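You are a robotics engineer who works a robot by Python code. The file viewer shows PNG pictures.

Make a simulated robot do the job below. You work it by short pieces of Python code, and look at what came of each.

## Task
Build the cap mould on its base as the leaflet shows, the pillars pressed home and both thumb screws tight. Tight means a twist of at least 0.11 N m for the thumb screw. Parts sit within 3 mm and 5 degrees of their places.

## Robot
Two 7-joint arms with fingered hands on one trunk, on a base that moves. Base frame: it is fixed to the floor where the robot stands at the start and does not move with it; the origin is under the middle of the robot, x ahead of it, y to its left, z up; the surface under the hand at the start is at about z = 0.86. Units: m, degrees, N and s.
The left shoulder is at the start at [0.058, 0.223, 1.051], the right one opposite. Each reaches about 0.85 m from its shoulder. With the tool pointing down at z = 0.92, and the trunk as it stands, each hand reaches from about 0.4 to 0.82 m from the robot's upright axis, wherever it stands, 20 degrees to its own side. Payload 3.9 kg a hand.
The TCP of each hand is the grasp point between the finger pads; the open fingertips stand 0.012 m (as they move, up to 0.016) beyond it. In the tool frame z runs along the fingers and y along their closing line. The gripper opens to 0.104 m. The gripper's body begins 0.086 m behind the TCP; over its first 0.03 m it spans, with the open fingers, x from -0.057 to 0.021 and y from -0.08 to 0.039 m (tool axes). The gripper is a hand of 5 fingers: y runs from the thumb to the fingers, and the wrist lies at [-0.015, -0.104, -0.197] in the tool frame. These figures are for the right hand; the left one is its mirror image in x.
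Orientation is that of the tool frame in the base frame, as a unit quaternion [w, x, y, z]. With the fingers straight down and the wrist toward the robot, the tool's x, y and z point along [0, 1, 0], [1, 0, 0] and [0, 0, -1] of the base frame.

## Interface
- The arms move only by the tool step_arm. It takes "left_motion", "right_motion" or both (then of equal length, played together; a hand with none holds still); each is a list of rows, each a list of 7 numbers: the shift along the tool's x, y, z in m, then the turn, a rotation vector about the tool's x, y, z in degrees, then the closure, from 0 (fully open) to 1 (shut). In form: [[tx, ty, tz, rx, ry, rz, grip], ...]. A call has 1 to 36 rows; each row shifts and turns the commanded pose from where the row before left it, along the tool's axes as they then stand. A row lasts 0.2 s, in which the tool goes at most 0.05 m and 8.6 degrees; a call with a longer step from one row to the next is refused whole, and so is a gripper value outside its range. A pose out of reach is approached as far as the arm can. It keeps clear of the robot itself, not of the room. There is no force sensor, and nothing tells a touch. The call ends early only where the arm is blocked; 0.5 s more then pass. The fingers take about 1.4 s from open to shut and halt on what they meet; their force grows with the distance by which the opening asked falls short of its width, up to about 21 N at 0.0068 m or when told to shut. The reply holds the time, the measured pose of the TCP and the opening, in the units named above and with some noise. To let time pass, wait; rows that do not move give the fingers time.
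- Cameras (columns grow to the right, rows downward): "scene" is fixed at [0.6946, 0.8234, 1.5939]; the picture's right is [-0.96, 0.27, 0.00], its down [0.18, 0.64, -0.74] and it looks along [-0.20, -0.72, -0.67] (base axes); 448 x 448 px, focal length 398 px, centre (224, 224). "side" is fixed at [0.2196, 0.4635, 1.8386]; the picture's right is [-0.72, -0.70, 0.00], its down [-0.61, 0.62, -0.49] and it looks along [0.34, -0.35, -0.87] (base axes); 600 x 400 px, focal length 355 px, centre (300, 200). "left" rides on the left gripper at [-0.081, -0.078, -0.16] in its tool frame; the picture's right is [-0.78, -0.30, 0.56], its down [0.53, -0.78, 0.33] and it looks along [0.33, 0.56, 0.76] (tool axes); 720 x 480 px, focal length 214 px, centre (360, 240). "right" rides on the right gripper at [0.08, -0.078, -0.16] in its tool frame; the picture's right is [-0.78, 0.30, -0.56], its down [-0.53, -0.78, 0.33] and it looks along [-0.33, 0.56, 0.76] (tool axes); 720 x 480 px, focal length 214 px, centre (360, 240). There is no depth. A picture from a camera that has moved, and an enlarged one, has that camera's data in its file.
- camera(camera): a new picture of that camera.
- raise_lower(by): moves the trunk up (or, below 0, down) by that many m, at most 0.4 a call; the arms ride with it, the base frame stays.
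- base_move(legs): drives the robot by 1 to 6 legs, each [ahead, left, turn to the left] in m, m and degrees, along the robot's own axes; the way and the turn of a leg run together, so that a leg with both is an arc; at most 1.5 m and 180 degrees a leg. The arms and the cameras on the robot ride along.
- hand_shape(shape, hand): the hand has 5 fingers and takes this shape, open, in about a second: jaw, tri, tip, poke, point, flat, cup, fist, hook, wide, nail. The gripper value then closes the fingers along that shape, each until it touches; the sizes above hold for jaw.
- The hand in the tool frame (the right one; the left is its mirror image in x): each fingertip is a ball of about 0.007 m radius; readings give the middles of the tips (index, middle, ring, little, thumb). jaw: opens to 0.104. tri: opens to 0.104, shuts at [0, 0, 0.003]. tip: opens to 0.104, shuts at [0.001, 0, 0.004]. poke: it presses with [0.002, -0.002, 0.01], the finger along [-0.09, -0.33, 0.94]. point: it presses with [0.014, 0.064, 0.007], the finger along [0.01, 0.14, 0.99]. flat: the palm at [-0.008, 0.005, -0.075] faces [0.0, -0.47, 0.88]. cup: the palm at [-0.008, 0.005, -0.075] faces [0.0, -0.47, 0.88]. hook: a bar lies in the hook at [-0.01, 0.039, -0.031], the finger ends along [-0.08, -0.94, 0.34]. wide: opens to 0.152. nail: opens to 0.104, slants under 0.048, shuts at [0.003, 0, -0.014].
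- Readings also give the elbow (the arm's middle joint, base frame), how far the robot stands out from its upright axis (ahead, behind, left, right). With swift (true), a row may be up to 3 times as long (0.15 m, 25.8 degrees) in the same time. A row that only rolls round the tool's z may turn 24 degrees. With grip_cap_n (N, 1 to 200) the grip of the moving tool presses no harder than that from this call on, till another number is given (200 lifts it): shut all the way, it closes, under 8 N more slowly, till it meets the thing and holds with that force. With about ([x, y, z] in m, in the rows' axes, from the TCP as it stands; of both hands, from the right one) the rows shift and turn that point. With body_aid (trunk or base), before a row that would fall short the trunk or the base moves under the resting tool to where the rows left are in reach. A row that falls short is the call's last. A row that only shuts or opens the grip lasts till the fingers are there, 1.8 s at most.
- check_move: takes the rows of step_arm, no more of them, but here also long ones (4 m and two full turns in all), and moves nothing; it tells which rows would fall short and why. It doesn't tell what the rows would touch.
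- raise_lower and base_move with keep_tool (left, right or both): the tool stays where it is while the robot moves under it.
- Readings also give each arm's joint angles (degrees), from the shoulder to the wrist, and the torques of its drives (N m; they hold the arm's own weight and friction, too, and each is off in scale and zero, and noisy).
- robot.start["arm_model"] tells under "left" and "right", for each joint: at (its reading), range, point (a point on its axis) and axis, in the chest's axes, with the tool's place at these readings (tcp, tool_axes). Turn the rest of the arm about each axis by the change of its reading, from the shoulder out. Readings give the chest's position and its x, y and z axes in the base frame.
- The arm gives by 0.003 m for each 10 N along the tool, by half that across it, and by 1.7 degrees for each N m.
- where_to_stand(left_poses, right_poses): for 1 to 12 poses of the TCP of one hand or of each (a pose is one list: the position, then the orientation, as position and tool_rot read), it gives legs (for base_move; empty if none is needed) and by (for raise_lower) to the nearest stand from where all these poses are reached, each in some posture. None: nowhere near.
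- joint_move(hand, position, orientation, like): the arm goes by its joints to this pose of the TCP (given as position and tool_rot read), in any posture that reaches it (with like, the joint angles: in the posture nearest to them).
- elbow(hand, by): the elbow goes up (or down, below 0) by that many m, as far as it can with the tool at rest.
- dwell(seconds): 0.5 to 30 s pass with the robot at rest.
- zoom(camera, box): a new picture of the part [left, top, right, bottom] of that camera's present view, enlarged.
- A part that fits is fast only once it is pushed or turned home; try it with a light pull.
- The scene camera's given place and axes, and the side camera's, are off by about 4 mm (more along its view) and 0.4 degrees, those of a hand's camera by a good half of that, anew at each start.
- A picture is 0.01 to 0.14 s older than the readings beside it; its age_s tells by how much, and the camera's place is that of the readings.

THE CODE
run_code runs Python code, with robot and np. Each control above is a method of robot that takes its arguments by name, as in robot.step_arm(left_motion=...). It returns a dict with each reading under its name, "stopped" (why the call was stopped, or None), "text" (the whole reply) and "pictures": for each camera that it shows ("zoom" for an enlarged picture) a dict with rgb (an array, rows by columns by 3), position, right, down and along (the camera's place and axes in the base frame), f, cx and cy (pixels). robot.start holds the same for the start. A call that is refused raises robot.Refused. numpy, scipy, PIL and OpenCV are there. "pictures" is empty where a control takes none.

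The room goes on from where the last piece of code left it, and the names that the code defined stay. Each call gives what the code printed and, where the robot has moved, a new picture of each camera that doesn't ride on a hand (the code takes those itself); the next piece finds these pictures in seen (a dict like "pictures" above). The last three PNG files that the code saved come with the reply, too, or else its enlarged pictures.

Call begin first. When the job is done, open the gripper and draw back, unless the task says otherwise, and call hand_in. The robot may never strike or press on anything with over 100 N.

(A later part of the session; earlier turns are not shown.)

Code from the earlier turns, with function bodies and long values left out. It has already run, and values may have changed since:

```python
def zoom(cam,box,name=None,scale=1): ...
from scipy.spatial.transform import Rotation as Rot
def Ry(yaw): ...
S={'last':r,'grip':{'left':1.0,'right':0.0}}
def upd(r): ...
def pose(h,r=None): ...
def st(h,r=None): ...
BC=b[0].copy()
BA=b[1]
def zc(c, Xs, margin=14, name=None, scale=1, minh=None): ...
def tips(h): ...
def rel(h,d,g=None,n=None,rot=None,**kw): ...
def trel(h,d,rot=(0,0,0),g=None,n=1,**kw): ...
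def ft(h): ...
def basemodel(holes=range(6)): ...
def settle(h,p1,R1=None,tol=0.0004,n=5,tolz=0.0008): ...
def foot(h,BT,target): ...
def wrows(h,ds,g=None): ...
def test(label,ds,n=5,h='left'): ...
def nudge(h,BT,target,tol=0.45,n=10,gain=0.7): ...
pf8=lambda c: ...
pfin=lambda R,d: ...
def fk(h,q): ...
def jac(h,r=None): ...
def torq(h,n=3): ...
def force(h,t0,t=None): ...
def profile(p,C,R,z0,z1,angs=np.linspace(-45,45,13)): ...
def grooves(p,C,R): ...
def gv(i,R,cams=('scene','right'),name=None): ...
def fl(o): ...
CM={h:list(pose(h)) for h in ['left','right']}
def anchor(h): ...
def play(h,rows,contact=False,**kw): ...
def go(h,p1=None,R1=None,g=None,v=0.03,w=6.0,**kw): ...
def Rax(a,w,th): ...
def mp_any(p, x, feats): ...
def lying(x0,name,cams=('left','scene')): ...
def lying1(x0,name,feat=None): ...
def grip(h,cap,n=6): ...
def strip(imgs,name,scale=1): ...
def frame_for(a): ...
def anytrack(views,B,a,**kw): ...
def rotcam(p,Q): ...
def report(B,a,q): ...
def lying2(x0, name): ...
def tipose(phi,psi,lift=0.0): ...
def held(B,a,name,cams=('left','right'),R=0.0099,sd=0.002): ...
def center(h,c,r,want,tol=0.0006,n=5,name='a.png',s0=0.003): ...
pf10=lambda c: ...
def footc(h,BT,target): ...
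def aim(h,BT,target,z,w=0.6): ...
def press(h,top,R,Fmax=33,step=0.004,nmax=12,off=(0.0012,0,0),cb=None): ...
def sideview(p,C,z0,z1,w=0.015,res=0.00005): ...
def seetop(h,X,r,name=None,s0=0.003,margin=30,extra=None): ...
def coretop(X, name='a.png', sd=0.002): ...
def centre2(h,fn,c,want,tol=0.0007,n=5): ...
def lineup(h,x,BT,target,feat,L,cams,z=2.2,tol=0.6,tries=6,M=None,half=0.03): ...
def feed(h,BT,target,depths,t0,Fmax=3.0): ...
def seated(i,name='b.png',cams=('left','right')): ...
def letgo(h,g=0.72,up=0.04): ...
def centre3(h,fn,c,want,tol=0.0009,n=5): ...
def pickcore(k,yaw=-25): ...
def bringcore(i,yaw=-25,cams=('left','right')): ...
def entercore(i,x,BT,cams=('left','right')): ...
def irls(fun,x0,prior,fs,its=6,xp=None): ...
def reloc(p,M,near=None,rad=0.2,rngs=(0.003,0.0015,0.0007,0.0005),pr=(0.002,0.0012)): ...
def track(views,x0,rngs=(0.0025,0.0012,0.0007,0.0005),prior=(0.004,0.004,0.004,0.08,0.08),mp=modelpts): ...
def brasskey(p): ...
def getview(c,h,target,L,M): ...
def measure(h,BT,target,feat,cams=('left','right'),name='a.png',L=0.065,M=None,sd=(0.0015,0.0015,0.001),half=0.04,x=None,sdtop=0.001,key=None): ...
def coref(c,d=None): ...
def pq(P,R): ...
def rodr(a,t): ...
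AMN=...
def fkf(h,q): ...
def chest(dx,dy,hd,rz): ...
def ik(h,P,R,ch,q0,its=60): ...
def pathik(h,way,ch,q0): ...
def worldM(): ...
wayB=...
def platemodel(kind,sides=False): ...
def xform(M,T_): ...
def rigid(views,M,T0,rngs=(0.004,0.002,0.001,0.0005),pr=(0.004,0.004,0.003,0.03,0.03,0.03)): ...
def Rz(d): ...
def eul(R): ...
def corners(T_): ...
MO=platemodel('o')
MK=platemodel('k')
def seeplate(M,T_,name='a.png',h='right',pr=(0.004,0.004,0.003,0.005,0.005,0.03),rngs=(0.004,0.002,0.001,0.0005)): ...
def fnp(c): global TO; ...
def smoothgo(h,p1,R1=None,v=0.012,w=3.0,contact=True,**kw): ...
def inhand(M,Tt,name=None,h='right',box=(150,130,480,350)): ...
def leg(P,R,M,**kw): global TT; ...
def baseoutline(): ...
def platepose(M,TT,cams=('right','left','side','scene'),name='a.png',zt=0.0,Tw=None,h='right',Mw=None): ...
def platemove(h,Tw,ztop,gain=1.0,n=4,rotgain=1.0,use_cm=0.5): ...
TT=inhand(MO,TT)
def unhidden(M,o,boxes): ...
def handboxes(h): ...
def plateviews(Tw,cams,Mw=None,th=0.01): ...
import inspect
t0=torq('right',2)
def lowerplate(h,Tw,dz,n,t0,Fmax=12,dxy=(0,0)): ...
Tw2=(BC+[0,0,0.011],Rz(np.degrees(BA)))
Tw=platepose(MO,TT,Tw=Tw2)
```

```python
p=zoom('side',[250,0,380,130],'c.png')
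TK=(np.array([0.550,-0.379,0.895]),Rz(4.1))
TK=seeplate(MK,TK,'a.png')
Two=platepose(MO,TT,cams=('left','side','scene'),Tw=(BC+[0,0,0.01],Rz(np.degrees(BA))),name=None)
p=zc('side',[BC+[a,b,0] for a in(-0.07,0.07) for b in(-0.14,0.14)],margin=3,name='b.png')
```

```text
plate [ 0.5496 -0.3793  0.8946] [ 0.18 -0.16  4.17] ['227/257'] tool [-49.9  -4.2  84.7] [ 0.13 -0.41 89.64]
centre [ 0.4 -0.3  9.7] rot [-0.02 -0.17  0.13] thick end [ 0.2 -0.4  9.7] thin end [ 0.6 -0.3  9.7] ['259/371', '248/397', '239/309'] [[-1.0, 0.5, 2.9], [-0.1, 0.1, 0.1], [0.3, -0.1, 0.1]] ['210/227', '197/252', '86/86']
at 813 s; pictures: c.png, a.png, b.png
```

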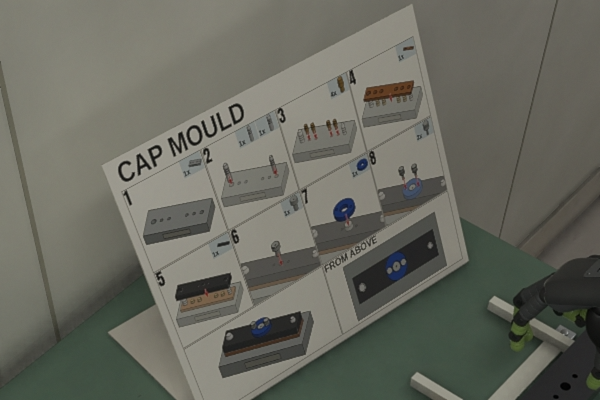

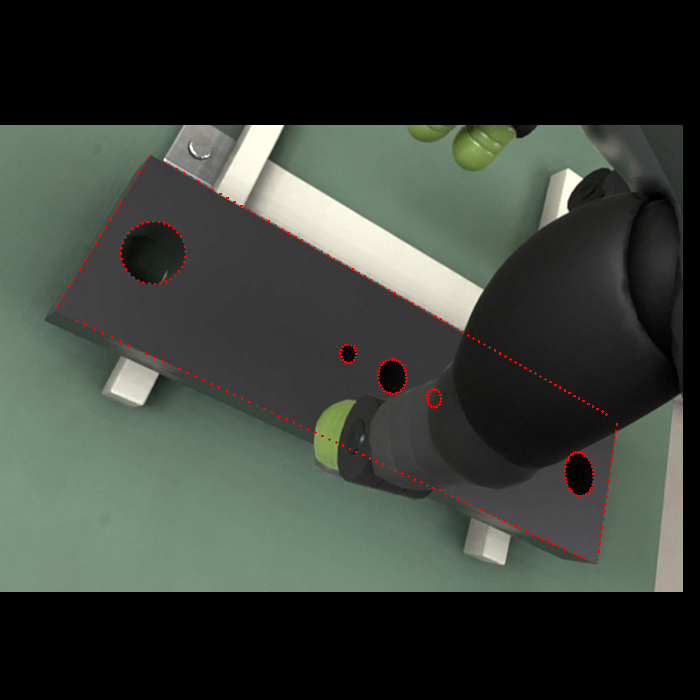

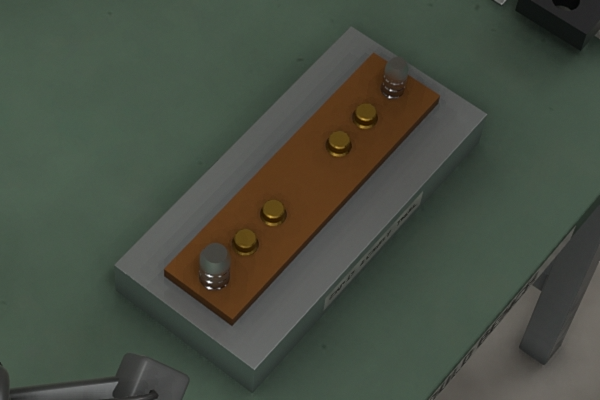

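```python
go('right',[TK[0][0],TK[0][1],0.93],4.17,v=0.015,w=5);st('right')
TK=seeplate(MK,TK,'a.png')
pts=[TK[0]+[a,b,-0.02] for a in(-0.05,0.13) for b in(-0.13,0.13)]
ps=zc('scene',pts,margin=3,name='b.png',scale=2);pd=zc('side',pts,margin=3,name='c.png',scale=1.5)
ft('right')
```

```text
right p [ 0.5493 -0.3793  0.9315] yaw 3.9 z [-0.004 -0.004 -1.   ] gap 0.0769 q [92.5, 90.3, -109.3, 115.7, 61.7, -41.5, 33.9] t 815.0
plate [ 0.5515 -0.3795  0.8945] [0.23 0.04 4.13] ['222/224'] tool [-0.2  2.3 37. ] [ 0.46  0.21 89.76]
gap 0.0769 [[9.4, 43.5, 3.4], [-8.6, 44.9, 4.2], [-0.3, -44.9, 3.1]] t 815.0
at 815 s; pictures: scene, side, a.png, b.png, c.png
```

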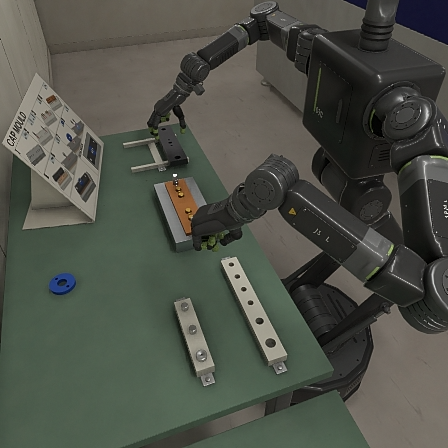

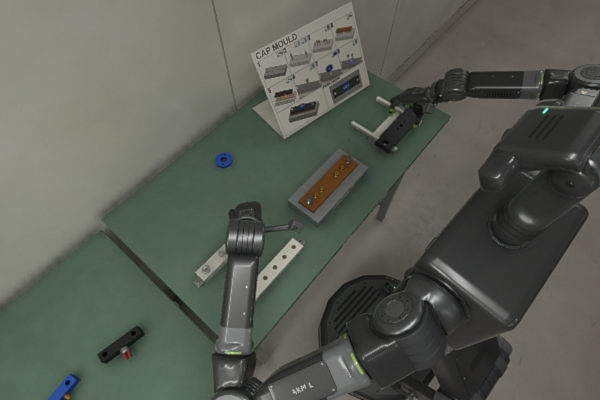

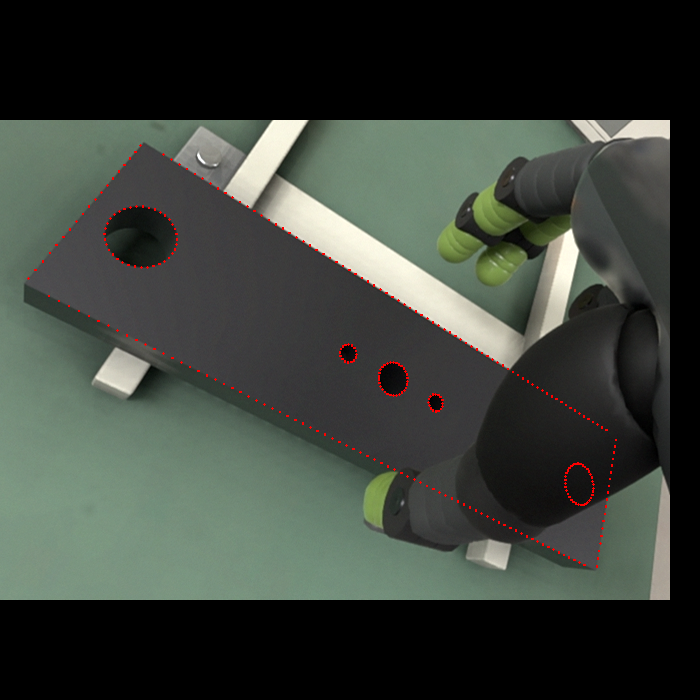

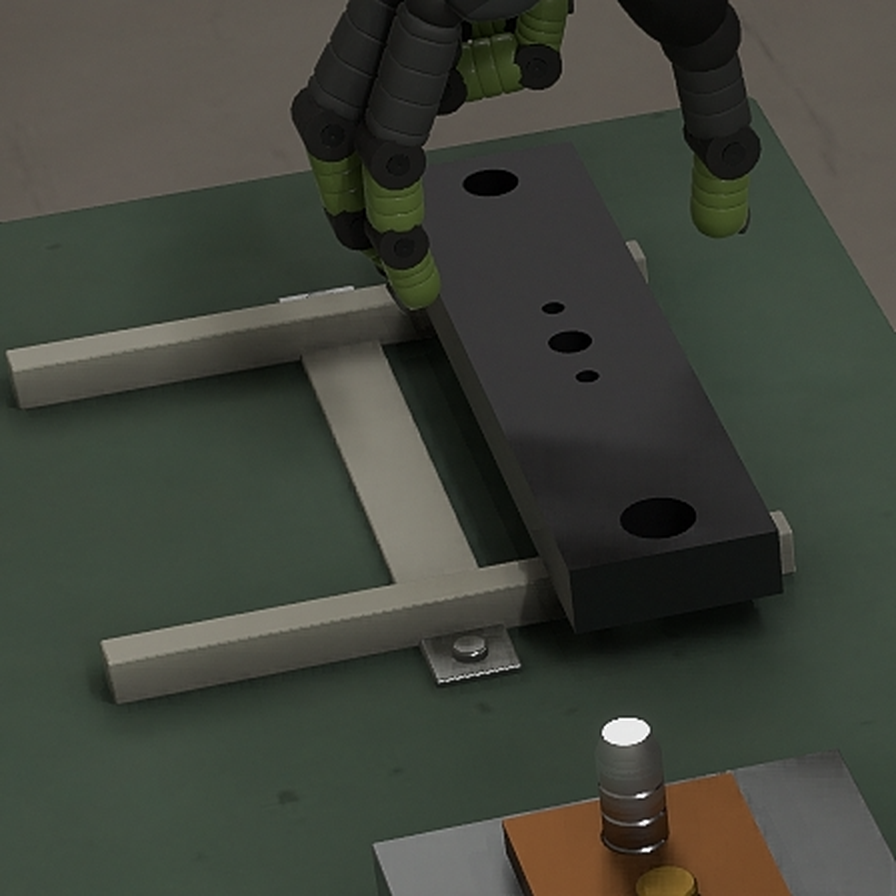

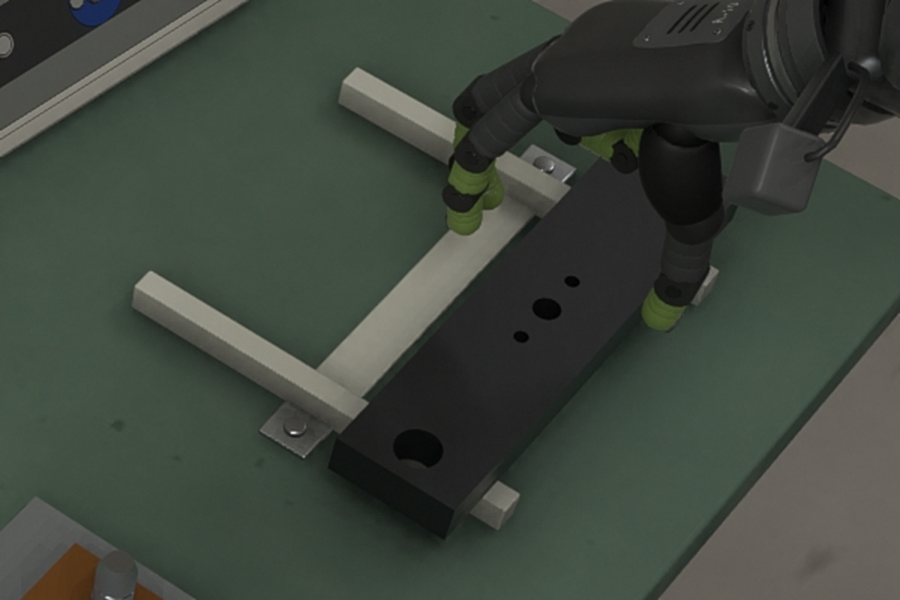

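```python
RK=Ry(4.15)
Pk=TK[0]+TK[1]@np.array([-0.0005,-0.0008,0]);Pk[2]=0.885
go('right',Pk+[0,0,0.012],RK,v=0.008);go('right',Pk,RK,v=0.004);st('right');print(tips('right'))
t0=torq('right',2)
trel('right',[0,0,0],g=0.40,contact=True,grip_cap_n=8)
grip('right',8,3);grip('right',200,3)
TK=seeplate(MK,TK,'a.png');print(tips('right'),force('right',t0))
p,R=pose('right');TT=(R.T@(TK[0]-p),R.T@TK[1]);TT=inhand(MK,TT);TT0=TT
```

```text
right p [ 0.5504 -0.3792  0.8849] yaw 4.0 z [ 0.004 -0.004 -1.   ] gap 0.0769 q [86.7, 87.2, -112.4, 112.4, 52.8, -33.9, 41.3] t 817.5
[[ 0.5932 -0.3668  0.8816]
 [ 0.5958 -0.3847  0.8809]
 [ 0.5448 -0.4044  0.9407]
 [ 0.545  -0.416   0.9473]
 [ 0.5056 -0.3826  0.8816]]
gaps [0.0529, 0.0532, 0.0532]
gap 0.0532 [[9.9, 33.3, 3.5], [-9.1, 33.4, 4.1], [0.7, -35.5, 3.2]] t 823.2
gaps [0.0497, 0.0488, 0.0488]
gap 0.0488 [[9.9, 33.3, 3.5], [-9.1, 33.4, 4.1], [0.2, -33.5, 3.2]] t 825.9
plate [ 0.5483 -0.3787  0.8943] [0.2  0.07 4.15] ['223/246'] tool [ 1.  -2.9 -9.2] [ 0.46 -0.3  89.73]
[[ 0.5839 -0.3674  0.8817]
 [ 0.5853 -0.3863  0.8812]
 [ 0.5487 -0.4044  0.9496]
 [ 0.5483 -0.4162  0.9562]
 [ 0.5179 -0.3816  0.8818]] [ 0.5126  0.1178 -0.0374]
in hand [-0.  -2.4 -8.4] [ 0.38 -0.21 89.96] ['213/239'] gap 0.0488 t 825.9
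at 826 s; pictures: scene, side, a.png
```

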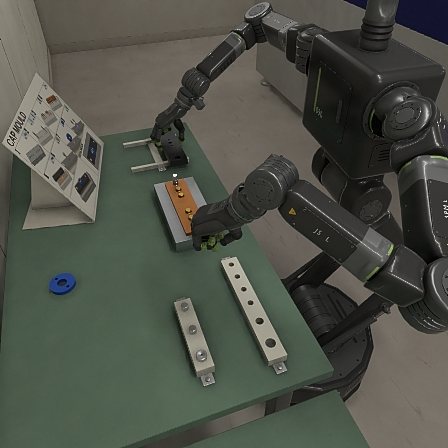

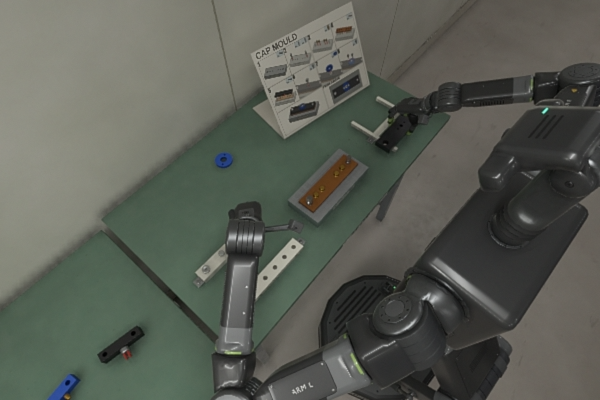

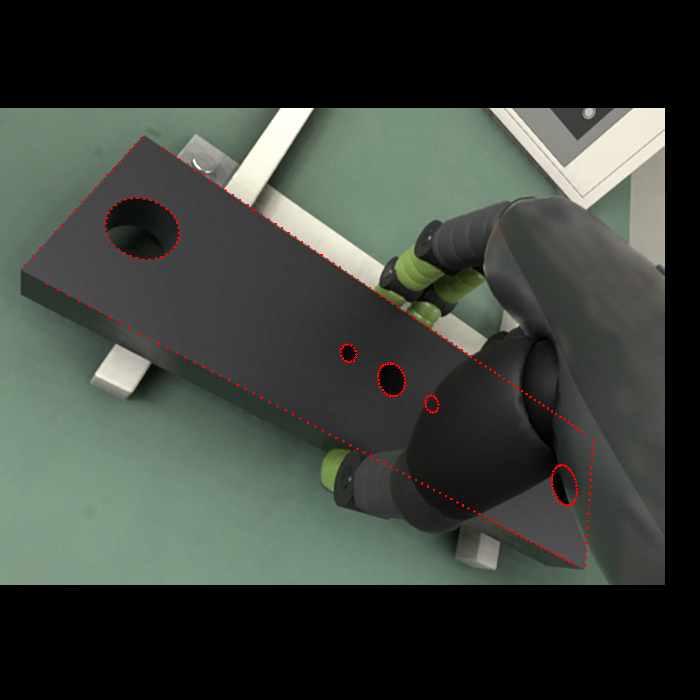

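```python
t0=torq('right',1)
for i in range(5):
    smoothgo('right',CM['right'][0]+[0,0,0.003],v=0.003)
    F=force('right',t0,torq('right',1));TT=inhand(MK,TT,'a.png');p,R=pose('right')
    print(i,'F',F.round(1),'top z',(p+R@TT[0]).round(4),'cmd',CM['right'][0].round(4))
    if TT[0][2]-TT0[0][2]>0.003 or (p+R@TT[0])[2]>0.8985:break
```

```text
in hand [ 0.2 -2.6 -8. ] [ 0.44 -0.15 90.06] ['209/233'] gap 0.0484 t 827.6
0 F [ 1.  -0.8  4.3] top z [ 0.5489 -0.3797  0.8935] cmd [ 0.5509 -0.3801  0.888 ]
in hand [ 0.3 -2.8 -7.3] [ 0.41 -0.11 90.22] ['211/237'] gap 0.0482 t 828.9
1 F [ 1.4 -1.1 12.4] top z [ 0.5485 -0.3801  0.8925] cmd [ 0.5509 -0.3801  0.891 ]
in hand [ 0.1 -2.7 -5.2] [ 0.61 -0.3  90.56] ['217/251'] gap 0.0477 t 830.3
2 F [-0.5  0.5 17.3] top z [ 0.5502 -0.3817  0.8928] cmd [ 0.5509 -0.3801  0.894 ]
at 830 s; pictures: scene, side, a.png
```

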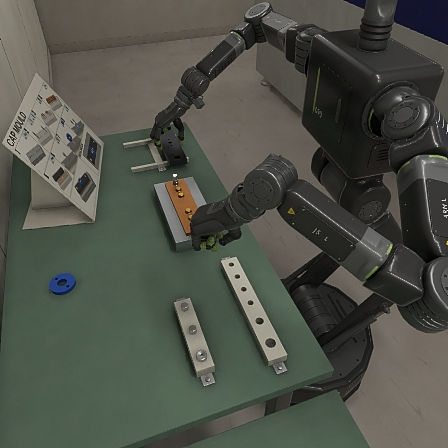

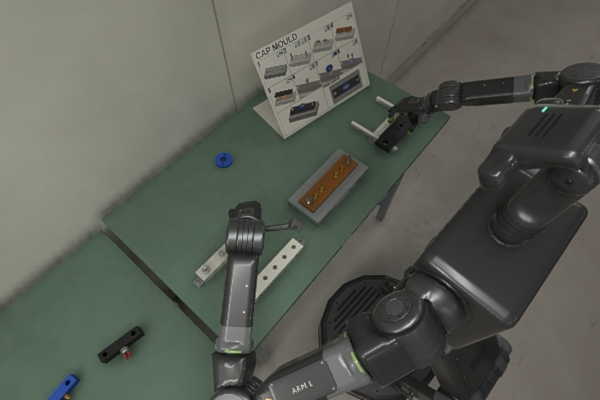

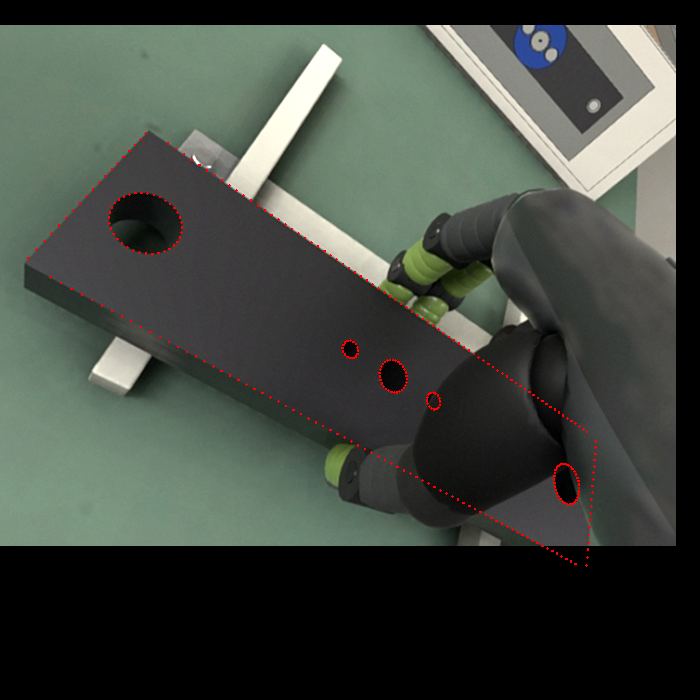

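```python
for i in range(3):
    smoothgo('right',CM['right'][0]+[0,0,0.002],v=0.002)
    F=force('right',t0,torq('right',2));TT=inhand(MK,TT,'a.png');p,R=pose('right')
    print(i,'F',F.round(1),'top z',(p+R@TT[0]).round(4),'cmd',CM['right'][0].round(4));ft('right')
    if TT[0][2]>-0.001 or (p+R@TT[0])[2]>0.8985:break
ps=zc('scene',[TK[0]+[a,b,-0.02] for a in(-0.05,0.06) for b in(-0.13,0.13)],margin=3,name='b.png',scale=2)
```

```text
in hand [ 0.1 -2.6 -4. ] [ 0.59 -0.29 90.21] ['221/251'] gap 0.0467 t 832.0
0 F [-0.3  0.1 17.3] top z [ 0.5514 -0.3817  0.8933] cmd [ 0.5509 -0.3801  0.896 ]
gap 0.0467 [[9.1, 32.5, 4.8], [-9.1, 33.4, 4.1], [0.3, -33.8, 3.5]] t 832.0
in hand [ 0.  -2.5 -1.6] [ 0.58 -0.29 89.97] ['226/250'] gap 0.0468 t 834.1
1 F [-0.5 -0.3 17.3] top z [ 0.5507 -0.3815  0.8935] cmd [ 0.5509 -0.3801  0.898 ]
gap 0.0468 [[9.1, 32.5, 4.8], [-9.1, 33.4, 4.1], [0.3, -33.8, 3.5]] t 834.1
in hand [-0.  -2.5  0.6] [ 0.57 -0.29 89.97] ['223/250'] gap 0.0468 t 835.9
2 F [-0.5  0.5 17.5] top z [ 0.5499 -0.3813  0.8933] cmd [ 0.5509 -0.3801  0.9   ]
gap 0.0468 [[9.1, 32.5, 4.8], [-9.1, 33.4, 4.1], [0.3, -33.8, 3.5]] t 835.9
at 836 s; pictures: scene, side, a.png, b.png
```

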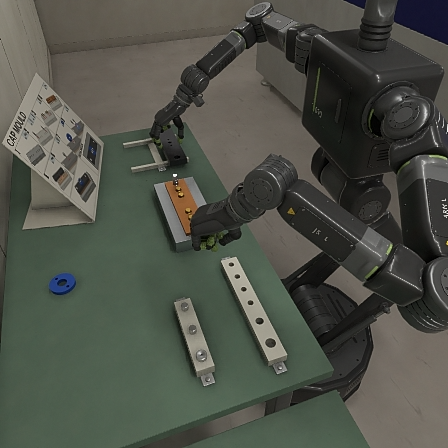

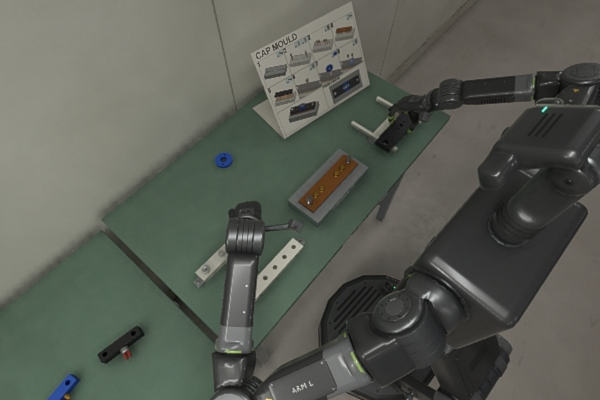

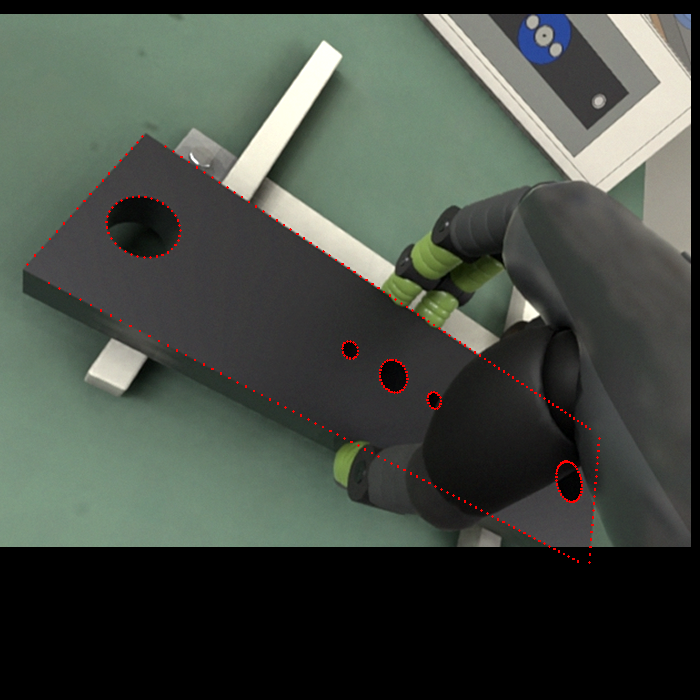

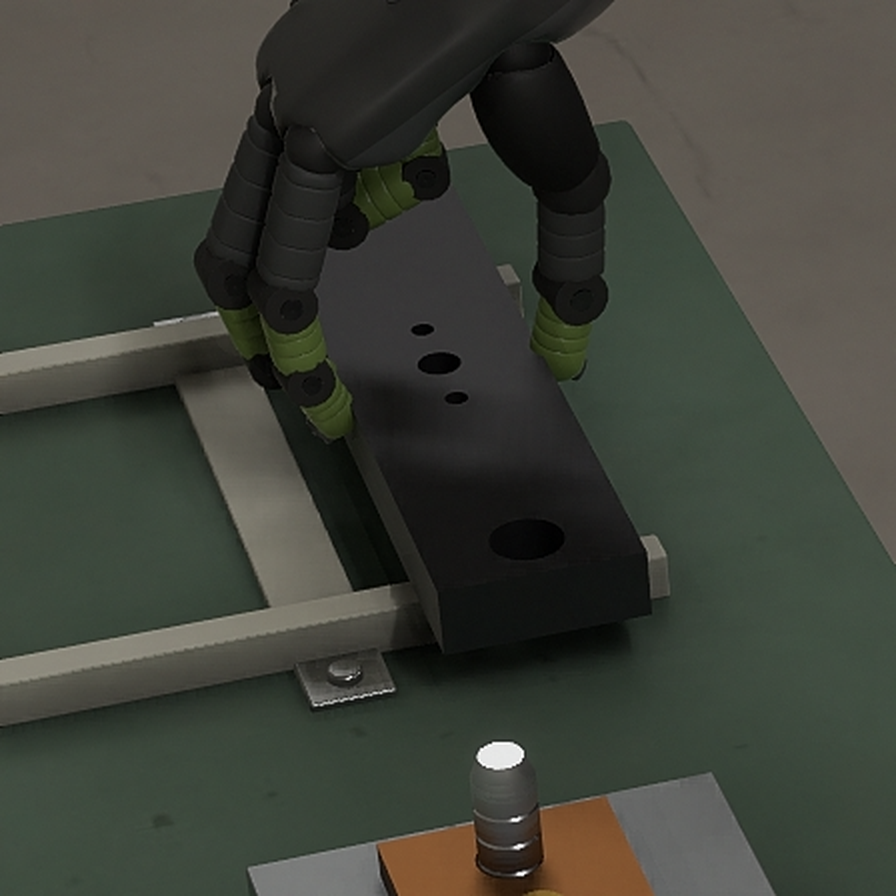

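```python
smoothgo('right',CM['right'][0]+[0,0,-0.008],v=0.003)
trel('right',[0,0,0],g=0.27,contact=True);rel('right',[0,0,0.07],n=7,contact=True);anchor('right')
TK=seeplate(MK,TK,None);st('right');st('left')
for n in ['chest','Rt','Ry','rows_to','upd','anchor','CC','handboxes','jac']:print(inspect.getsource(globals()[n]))
print(chest(),[k for k in S['last'] if k not in('text','pictures')]);print(S['last']['text'])
```

```text
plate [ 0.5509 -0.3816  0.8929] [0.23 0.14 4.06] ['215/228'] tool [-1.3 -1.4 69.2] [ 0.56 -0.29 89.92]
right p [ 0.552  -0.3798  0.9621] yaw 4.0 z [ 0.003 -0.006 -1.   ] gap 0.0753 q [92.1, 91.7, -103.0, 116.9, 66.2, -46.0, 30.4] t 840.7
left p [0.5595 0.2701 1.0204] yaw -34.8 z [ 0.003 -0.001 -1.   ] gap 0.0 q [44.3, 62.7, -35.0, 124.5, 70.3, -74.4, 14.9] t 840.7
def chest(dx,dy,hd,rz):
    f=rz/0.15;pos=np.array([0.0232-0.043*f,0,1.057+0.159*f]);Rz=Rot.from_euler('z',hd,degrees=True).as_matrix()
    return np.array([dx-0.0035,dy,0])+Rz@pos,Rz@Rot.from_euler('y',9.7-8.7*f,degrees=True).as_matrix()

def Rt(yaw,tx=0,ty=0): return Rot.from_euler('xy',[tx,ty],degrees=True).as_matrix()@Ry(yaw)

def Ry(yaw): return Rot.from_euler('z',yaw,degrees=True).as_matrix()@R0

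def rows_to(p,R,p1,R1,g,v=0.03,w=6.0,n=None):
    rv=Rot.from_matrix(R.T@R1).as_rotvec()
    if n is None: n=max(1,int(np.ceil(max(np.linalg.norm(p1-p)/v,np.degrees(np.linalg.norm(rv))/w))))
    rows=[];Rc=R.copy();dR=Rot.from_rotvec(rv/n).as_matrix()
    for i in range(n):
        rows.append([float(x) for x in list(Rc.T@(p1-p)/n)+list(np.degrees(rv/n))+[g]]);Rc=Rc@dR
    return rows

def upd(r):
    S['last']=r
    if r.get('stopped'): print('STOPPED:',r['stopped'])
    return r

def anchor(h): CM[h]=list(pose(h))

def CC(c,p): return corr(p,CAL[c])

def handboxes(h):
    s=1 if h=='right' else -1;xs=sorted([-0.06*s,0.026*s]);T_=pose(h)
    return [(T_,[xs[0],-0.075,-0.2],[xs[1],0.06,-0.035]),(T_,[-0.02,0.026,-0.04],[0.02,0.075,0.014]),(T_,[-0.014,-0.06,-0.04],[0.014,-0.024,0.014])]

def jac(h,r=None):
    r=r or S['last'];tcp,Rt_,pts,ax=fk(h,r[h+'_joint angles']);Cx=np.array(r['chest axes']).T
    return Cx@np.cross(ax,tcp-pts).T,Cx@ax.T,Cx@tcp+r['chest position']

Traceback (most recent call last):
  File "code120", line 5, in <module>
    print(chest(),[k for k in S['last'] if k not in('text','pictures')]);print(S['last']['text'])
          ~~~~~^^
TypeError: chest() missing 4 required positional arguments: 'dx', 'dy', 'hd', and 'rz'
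at 841 s; pictures: scene, side, 1450_zoom.png
```

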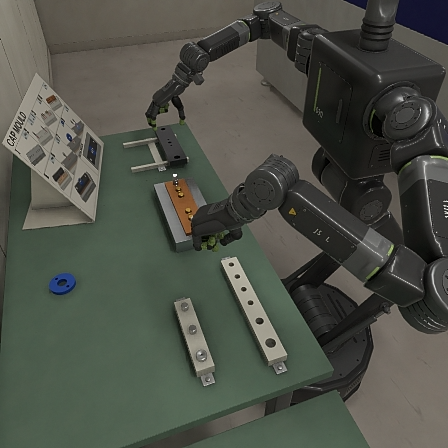

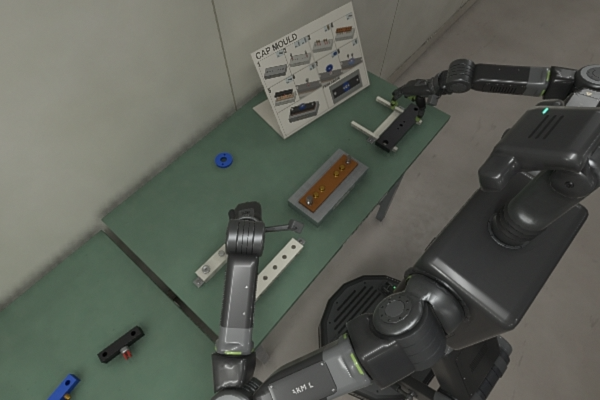

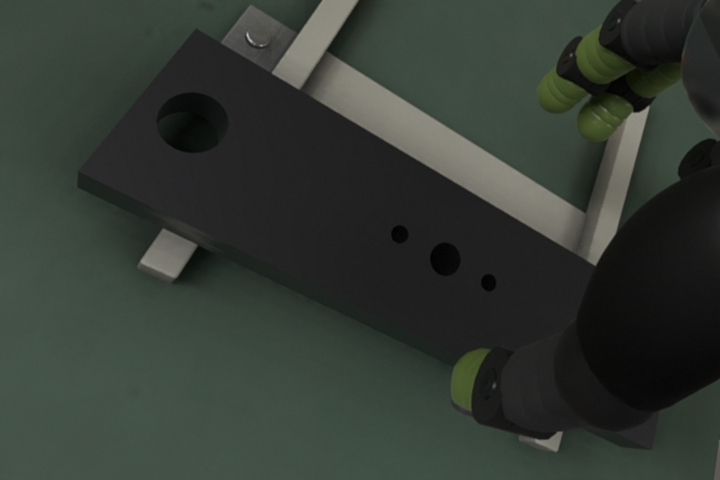

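```python
print(S['last']['text'])
def twoposes(Tp,tilt=20,s=0.09,dz=-0.0075):
    out={}
    for h,sg in(('left',1),('right',-1)):
        R=Tp[1]@Rot.from_euler('x',-sg*tilt,degrees=True).as_matrix()@Ry(0)
        tipc=Tp[0]+Tp[1]@np.array([0.0015,sg*s,-0.0115])
        out[h]=(tipc-R@np.array([0,0,0.0036]),R)
    return out
Rg=Rz(np.degrees(BA))
Tps=[(np.array([0.551,-0.381,0.894]),Rg),(np.array([0.551,-0.381,0.96]),Rg),(np.array([0.56,-0.2,0.965]),Rg),(BC+[0,0,0.07],Rg),(BC+[0,0,0.03],Rg)]
print(twoposes(Tps[0]))
for st_ in [(0.146,-0.2,0,0.15),(0.10,-0.2,0,0.15),(0.06,-0.2,4,0.15),(0.10,-0.2,0,0.05)]:
    ch=chest(*st_);print(st_)
    for h in('left','right'):
        q0=np.array(S['last'][h+'_joint angles'])
        for o in pathik(h,[twoposes(T_)[h] for T_ in Tps],ch,q0):print('  ',h,o)
print({h:AMN[h]['rng'].tolist() for h in AMN})
```

```text
clock: 840.7
left_position: [0.5595, 0.2701, 1.0204]
left_tool_rot: [0.001, 0.886, 0.463, 0.001]
left_finger_gap: 0.0
left_shape: poke
left_fingertips: [[-0.001, 0.0001, 0.0027], [0.0091, -0.0035, -0.047], [0.0251, -0.0072, -0.0548], [0.0369, -0.0097, -0.0611], [-0.0066, -0.0032, -0.0409]]
left_joint angles: [44.3, 62.7, -35.0, 124.5, 70.3, -74.4, 14.9]
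left_joint torques: [10.37, 6.23, 6.24, 1.43, -0.15, 0.77, -0.04]
left_elbow: [0.283, 0.5474, 1.1138]
right_position: [0.552, -0.3798, 0.9621]
right_tool_rot: [0.003, 0.682, 0.731, -0.001]
right_finger_gap: 0.0753
right_shape: tri
right_fingertips: [[0.0089, 0.0449, 0.004], [-0.009, 0.0449, 0.0044], [-0.0247, -0.008, -0.0548], [-0.0353, -0.0083, -0.0627], [0.0005, -0.0461, 0.0029]]
right_joint angles: [92.1, 91.7, -103.0, 116.9, 66.2, -46.0, 30.4]
right_joint torques: [6.49, -3.39, 7.46, 0.45, -0.24, 0.97, -0.29]
right_elbow: [0.174, -0.512, 1.2159]
right joints allow a turn about the tool's z of: [140.0, -190.0]
trunk travel left (down, up): [-0.335, 0.057]
robot x, y, heading: [0.1462, 0.0404, -0.1]
stands out: [0.477, 0.346, 0.587, 0.615]
chest position: [0.1228, 0.0384, 1.2201]
chest axes: [[0.9999, 0.0, -0.013], [0.0, 1.0, 0.0005], [0.013, -0.0005, 0.9999]]
{'left': (array([ 0.5462, -0.2899,  0.8859]), array([[-0.0646,  0.9976,  0.0235],
       [ 0.9375,  0.0688, -0.3412],
       [-0.342 ,  0.    , -0.9397]])), 'right': (array([ 0.5588, -0.4719,  0.8859]), array([[-0.0646,  0.9976, -0.0235],
       [ 0.9375,  0.0688,  0.3412],
       [ 0.342 ,  0.    , -0.9397]]))}
(0.146, -0.2, 0, 0.15)
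   left (array([ 36.,   9., -64., 110.,   6., -88.,  80.]), np.float64(0.0), np.float64(26.6))
   left (array([ 46.,   8., -63., 115.,  14., -98.,  83.]), np.float64(0.0), np.float64(17.3))
   left (array([ 40.,  41., -49., 131.,  32., -85.,  76.]), np.float64(0.0), np.float64(13.4))
   left (array([ 28.,  74., -35., 125.,  55., -54.,  60.]), np.float64(0.0), np.float64(18.7))
   left (array([ 24.,  72., -38., 123.,  50., -50.,  60.]), np.float64(0.0), np.float64(21.3))
   right (array([  79.,   77., -106.,  118.,   51.,  -29.,   64.]), np.float64(0.0), np.float64(26.2))
   right (array([  86.,   81., -102.,  123.,   64.,  -37.,   55.]), np.float64(0.0), np.float64(21.4))
   right (array([ 83.,  51., -97., 126.,  42., -58.,  92.]), np.float64(0.0), np.float64(17.7))
   right (array([ 81.,  18., -94., 110.,  40., -71., 104.]), np.float64(0.0), np.float64(33.7))
   right (array([ 77.,  18., -97., 108.,  34., -68., 105.]), np.float64(0.0), np.float64(36.0))
(0.1, -0.2, 0, 0.15)
   left (array([ 40.,   8., -61., 102.,  10., -83.,  77.]), np.float64(0.0), np.float64(31.2))
   left (array([ 49.,   8., -61., 107.,  17., -92.,  80.]), np.float64(0.0), np.float64(23.2))
   left (array([ 43.,  38., -49., 121.,  34., -81.,  71.]), np.float64(0.0), np.float64(22.7))
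   left (array([ 34.,  65., -37., 116.,  57., -59.,  53.]), np.float64(0.0), np.float64(27.9))
   left (array([ 30.,  64., -39., 114.,  53., -54.,  53.]), np.float64(0.0), np.float64(30.3))
   right (array([  80.,   71., -105.,  109.,   60.,  -28.,   57.]), np.float64(0.0), np.float64(35.1))
   right (array([  87.,   74., -101.,  113.,   70.,  -37.,   51.]), np.float64(0.0), np.float64(30.6))
   right (array([ 84.,  48., -97., 117.,  47., -53.,  86.]), np.float64(0.0), np.float64(27.3))
   right (array([ 82.,  17., -94., 101.,  43., -65.,  97.]), np.float64(0.0), np.float64(40.4))
   right (array([ 78.,  17., -96.,  99.,  38., -62.,  98.]), np.float64(0.0), np.float64(40.0))
(0.06, -0.2, 4, 0.15)
   left (array([ 45.,   3., -61.,  91.,  14., -77.,  73.]), np.float64(0.0), np.float64(26.2))
   left (array([ 53.,   4., -61.,  96.,  21., -85.,  75.]), np.float64(0.0), np.float64(26.5))
   left (array([ 50.,  31., -52., 109.,  36., -77.,  65.]), np.float64(0.0), np.float64(34.7))
   left (array([ 45.,  53., -43., 104.,  57., -63.,  45.]), np.float64(0.0), np.float64(39.9))
   left (array([ 42.,  52., -44., 102.,  54., -57.,  45.]), np.float64(0.0), np.float64(42.2))
   right (array([  81.,   71., -105.,  104.,   65.,  -27.,   53.]), np.float64(0.0), np.float64(40.3))
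   right (array([  87.,   75., -101.,  108.,   73.,  -36.,   47.]), np.float64(0.0), np.float64(35.9))
   right (array([ 85.,  50., -97., 111.,  50., -51.,  83.]), np.float64(0.0), np.float64(32.6))
   right (array([ 83.,  21., -94.,  96.,  46., -61.,  94.]), np.float64(0.0), np.float64(43.8))
   right (array([ 79.,  20., -95.,  94.,  41., -58.,  95.]), np.float64(0.0), np.float64(43.2))
(0.1, -0.2, 0, 0.05)
   left (array([  61.,    8.,  -63.,  114.,   23., -100.,   86.]), np.float64(0.0), np.float64(15.5))
   left (array([  78.,   10.,  -67.,  114.,   39., -101.,   95.]), np.float64(0.0), np.float64(14.4))
   left (array([ 75.,  44., -58., 129.,  53., -88.,  84.]), np.float64(0.0), np.float64(15.0))
   left (array([ 66.,  75., -49., 124.,  72., -66.,  58.]), np.float64(0.0), np.float64(20.5))
   left (array([ 61.,  76., -52., 124.,  67., -60.,  59.]), np.float64(0.0), np.float64(20.2))
   right (array([ 96.,  80., -96., 121.,  73., -44.,  50.]), np.float64(0.0), np.float64(23.2))
   right (array([102.,  80., -90., 121.,  83., -53.,  47.]), np.float64(0.0), np.float64(22.9))
   right (array([102.,  50., -90., 124.,  64., -64.,  84.]), np.float64(0.0), np.float64(19.7))
   right (array([103.,  18., -91., 108.,  58., -71., 100.]), np.float64(0.0), np.float64(35.6))
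   right (array([ 99.,  18., -94., 109.,  52., -69., 102.]), np.float64(0.0), np.float64(35.3))
{'left': [[-66.0, 170.0], [-23.0, 147.0], [-147.0, 147.0], [2.0, 144.0], [-164.0, 164.0], [-115.0, 115.0], [-172.0, 172.0]], 'right': [[-66.0, 170.0], [-23.0, 147.0], [-147.0, 147.0], [2.0, 144.0], [-164.0, 164.0], [-115.0, 115.0], [-172.0, 172.0]]}
at 841 s; pictures: none, as the robot has not moved
```

```python
go('right',[0.58,-0.25,1.01],4,v=0.02);go('left',[0.58,0.20,1.03],4,v=0.02)
upd(robot.hand_shape(shape='tri',hand='left'));S['grip']['left']=0
trel('left',[0,0,0],g=0.27,grip_cap_n=8)
upd(robot.base_move(legs=[[-0.06,0,0],[0,-0.24,0]]));anchor('left');anchor('right')
print(S['last']['robot x, y, heading']);st('left');st('right')
```

```text
[0.0864, -0.2016, -0.2]
left p [ 0.5188 -0.0417  1.03  ] yaw 3.9 z [ 0.007  0.002 -1.   ] gap 0.0775 q [57.8, 39.7, -48.6, 127.4, 41.1, -107.1, 63.9] t 849.9
right p [ 0.5194 -0.491   1.0091] yaw 4.0 z [-0.003  0.006 -1.   ] gap 0.0753 q [95.9, 74.5, -97.0, 125.1, 60.8, -63.2, 54.3] t 849.9
at 850 s; pictures: scene, side
```

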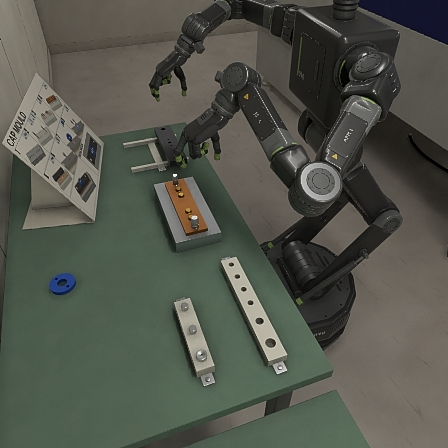

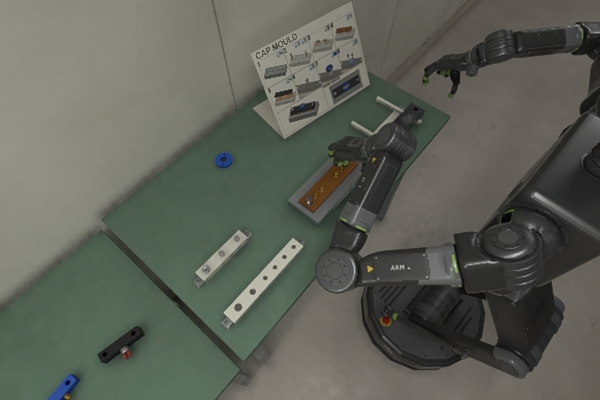

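```python
HS=('left','right')
def play2(rows,contact=True,**kw):
    n=len(rows['left'])
    for i in range(0,n,36):
        r=upd(robot.step_arm(left_motion=rows['left'][i:i+36],right_motion=rows['right'][i:i+36],**kw))
        for h in HS:
            p,R=CM[h]
            for w in rows[h][i:i+36]:
                p=p+R@np.array(w[:3]);R=R@Rot.from_rotvec(np.radians(w[3:6])).as_matrix()
            pm,Rm=pose(h)
            if r.get('stopped'):p,R=pm,Rm
            elif not contact:
                if np.linalg.norm(pm-p)>0.006: print('!! off command',h,((pm-p)*1e3).round(1));p=pm
                p=p+0.25*(pm-p);R=R@Rot.from_rotvec(0.4*Rot.from_matrix(R.T@Rm).as_rotvec()).as_matrix()
            CM[h]=[p,R];S['grip'][h]=rows[h][-1][6]
        if r.get('stopped'):break
    return r
def rows2(tg,v=0.012,w=3.0,start=None):
    start=start or CM;n=2
    for h in HS:
        p,R=start[h];n=max(n,np.linalg.norm(tg[h][0]-p)/v,np.degrees(Rot.from_matrix(R.T@tg[h][1]).magnitude())/w)
    n=int(np.ceil(1.5*n));t=np.linspace(0,1,n+1);s=3*t**2-2*t**3;out={}
    for h in HS:
        p,R=start[h];p1,R1=tg[h];rv=Rot.from_matrix(R.T@R1).as_rotvec();rows=[];Rc=R.copy()
        for ds in np.diff(s):
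            rows.append([float(x) for x in list(Rc.T@(p1-p)*ds)+list(np.degrees(rv*ds))+[S['grip'][h]]]);Rc=Rc@Rot.from_rotvec(rv*ds).as_matrix()
        out[h]=rows
    return out
def go2(tg,v=0.012,w=3.0,contact=True,**kw): return play2(rows2(tg,v,w),contact=contact,**kw)
def shift2(d,dl=(0,0,0),dr=(0,0,0),**kw):
    return go2({'left':(CM['left'][0]+d+np.array(dl),CM['left'][1]),'right':(CM['right'][0]+d+np.array(dr),CM['right'][1])},**kw)
def grip2(g,**kw): return play2({h:[[0,0,0,0,0,0,g]] for h in HS},**kw)
def st2():
    for h in HS:print(h,pose(h)[0].round(4),'lag',((pose(h)[0]-CM[h][0])*1e3).round(1),np.degrees(Rot.from_matrix(pose(h)[1]@CM[h][1].T).as_rotvec()).round(1),'gap',S['last'][h+'_finger_gap'],'q',np.round(S['last'][h+'_joint angles']).astype(int).tolist())
    print('chest',S['last']['chest position'],'t',S['last']['clock'])
def torq2(n=2):
    L=[upd(robot.dwell(seconds=0.5)) for i in range(n)];return {h:np.mean([r[h+'_joint torques'] for r in L],0) for h in HS}
tg=twoposes((BC+[0,0,0.10],Rg));rr=rows2(tg,0.03,5)
print(robot.check_move(left_motion=rr['left'],right_motion=rr['right'])['text'])
go2(tg,0.03,5,contact=False);st2()
for h in HS:zoom(h,[0,0,720,480],'a.png' if h=='left' else 'b.png')
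```

```text
every row is in reach
left fingertips at the last pose, as now bent (base frame): [[0.61, 0.058, 0.987], [0.609, 0.075, 0.981], [0.555, 0.107, 1.031], [0.553, 0.12, 1.034], [0.519, 0.061, 0.985]]
right fingertips at the last pose, as now bent (base frame): [[0.62, -0.105, 0.988], [0.621, -0.121, 0.982], [0.571, -0.16, 1.032], [0.572, -0.173, 1.034], [0.53, -0.12, 0.986]]
left [0.565  0.0649 0.9866] lag [ 0.4  0.4 -0.8] [ 0. -0.  0.] gap 0.0775 q [38, 62, -34, 115, 59, -66, 51]
right [ 0.5753 -0.1171  0.9868] lag [-1.3  0.4 -0.7] [-0.1 -0.   0.1] gap 0.0753 q [85, 18, -92, 100, 48, -66, 94]
chest [0.0649, -0.1974, 1.2153] t 854.7
at 855 s; pictures: scene, side, a.png, b.png
```

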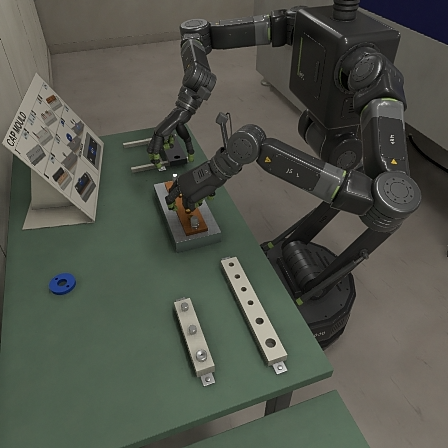

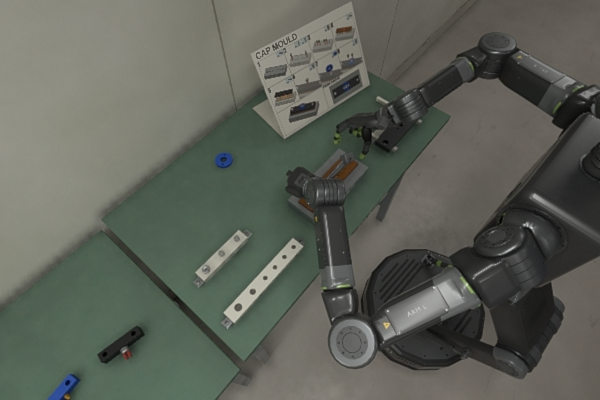

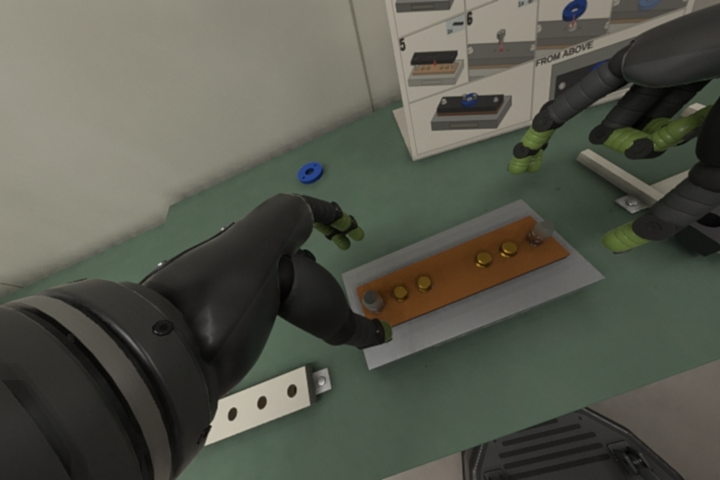

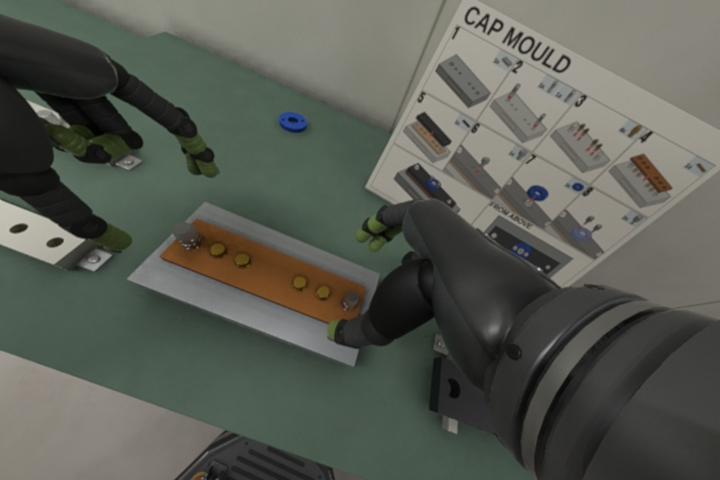

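```python
Two=platepose(MO,TT,cams=('left','right'),Tw=(BC+[0,0,0.01],Rg),name='a.png')
for P in ([0.56,-0.2,0.98],[0.551,-0.381,0.96]):
    tg=twoposes((np.array(P),Rg));rr=rows2(tg,0.015,3)
    print(robot.check_move(left_motion=rr['left'],right_motion=rr['right'])['text'].split('\n')[0])
    go2(tg,0.015,3,contact=True);st2()
    if S['last']['stopped']:break
for h in HS:
    T_=seeplate(MK,(np.array([0.551,-0.381,0.894]),Rg),'b.png' if h=='left' else 'c.png',h=h,rngs=(0.006,0.003,0.001,0.0005))
```

```text
Traceback (most recent call last):
  File "code124", line 1, in <module>
    Two=platepose(MO,TT,cams=('left','right'),Tw=(BC+[0,0,0.01],Rg),name='a.png')
  File "code104", line 15, in platepose
    e=[Tw[0]+Tw[1]@np.array([0,s,0])-hole(i) for s,i in[(0.098,0),(-0.098,5)]]
                                     ~~~~^^^
  File "code10", line 37, in hole
    def hole(i): return BC+HS[i]*np.array([-np.sin(BA),np.cos(BA),0])
                           ~~~~~^~~~~~~~~~~~~~~~~~~~~~~~~~~~~~~~~~~~~
numpy._core._exceptions._UFuncNoLoopError: ufunc 'multiply' did not contain a loop with signature matching types (dtype('<U4'), dtype('float64')) -> None
at 855 s; pictures: 1464_zoom.png, 1466_zoom.png
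```

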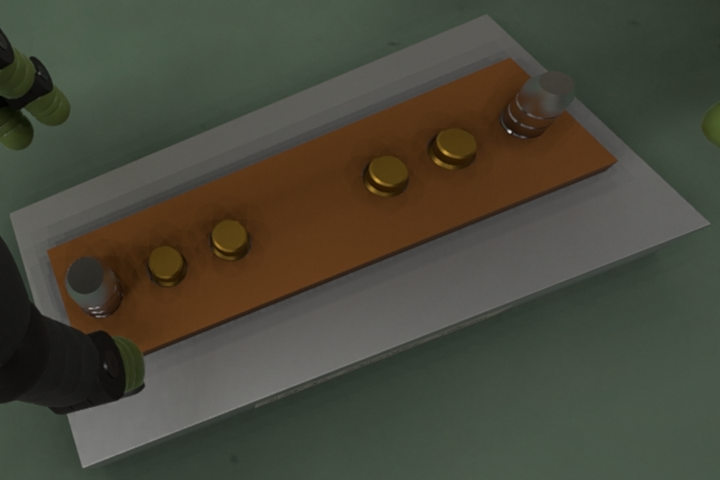

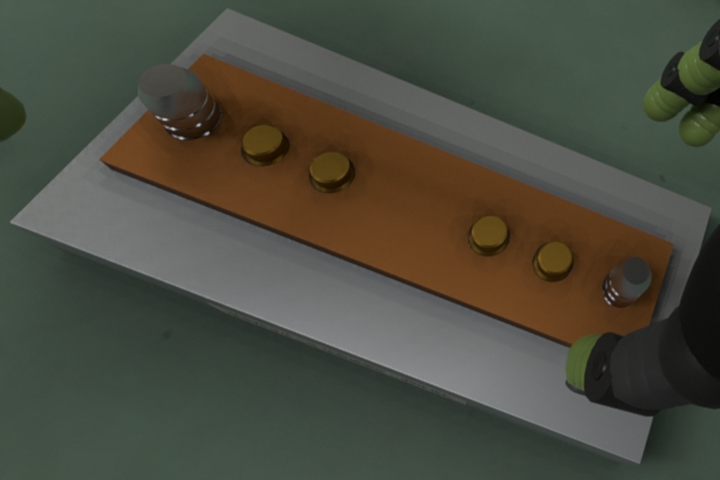

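```python
LR=('left','right')
for n in ['play2','rows2','grip2','st2','torq2']:
    exec(inspect.getsource(globals()[n]).replace(' HS',' LR'),globals())
P=MO[0];m=(np.abs(P[:,0])<0.012)&(np.abs(P[:,1])<0.111)
ys=np.sort(P[m,1]);gr=np.split(ys,np.where(np.diff(ys)>0.0035)[0]+1);print([(round((g.max()+g.min())/2,4),round((g.max()-g.min())/2,4)) for g in gr])
```

```text
[(np.float64(-0.098), np.float64(0.0083)), (np.float64(-0.066), np.float64(0.0088)), (np.float64(-0.036), np.float64(0.0089)), (np.float64(0.036), np.float64(0.0089)), (np.float64(0.066), np.float64(0.0088)), (np.float64(0.098), np.float64(0.0102))]
at 855 s; pictures: none, as the robot has not moved
```

```python
HS=[0.098,0.066,0.036,-0.036,-0.066,-0.098]
Two=platepose(MO,TT,cams=('left','right'),Tw=(BC+[0,0,0.01],Rg),name='a.png')
for P in ([0.56,-0.2,0.98],[0.551,-0.381,0.96]):
    tg=twoposes((np.array(P),Rg));rr=rows2(tg,0.015,3)
    print(robot.check_move(left_motion=rr['left'],right_motion=rr['right'])['text'].split('\n')[0])
    go2(tg,0.015,3,contact=True);st2()
    if S['last']['stopped']:break
TKh={}
for h in LR:
    TKh[h]=seeplate(MK,(np.array([0.551,-0.381,0.894]),Rg),'b.png' if h=='left' else 'c.png',h=h,rngs=(0.006,0.003,0.001,0.0005))
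```

```text
centre [-1.5 -0.7 12. ] rot [ 0.27 -5.54  0.19] thick end [-1.9 -0.8 12.5] thin end [-1.1 -0.7 11.6] ['185/328', '190/356'] [[-0.1, 1.0, 1.9], [-1.5, -1.4, 0.2]] ['181/186', '179/186']
every row is in reach
left [ 0.5552 -0.1084  0.9728] lag [-0.   0.5  0.9] [0.1 0.  0. ] gap 0.0775 q [46, 37, -48, 120, 36, -83, 70]
right [ 0.5663 -0.2906  0.9726] lag [-1.5  0.3  0.7] [-0.  -0.1  0.1] gap 0.0753 q [84, 48, -94, 115, 51, -54, 82]
chest [0.0623, -0.1997, 1.2154] t 859.2
every row is in reach
left [ 0.5461 -0.2898  0.9522] lag [-0.1  0.1  0.3] [0.1 0.  0. ] gap 0.0775 q [51, 8, -61, 105, 19, -90, 80]
right [ 0.5575 -0.4732  0.9526] lag [-1.3 -1.3  0.7] [-0.  -0.1  0.1] gap 0.0753 q [83, 73, -96, 111, 71, -38, 48]
chest [0.0637, -0.202, 1.2149] t 864.2
plate [ 0.5524 -0.3798  0.8932] [-0.03  0.36  3.76] ['284/293'] tool [-64.7   0.1  86.1] [19.86 -0.37 90.06]
plate [ 0.5521 -0.3814  0.8945] [0.25 0.12 4.04] ['304/309'] tool [66.5  1.  86. ] [-19.71  -0.23  90.13]
at 864 s; pictures: scene, side, a.png, b.png, c.png
```

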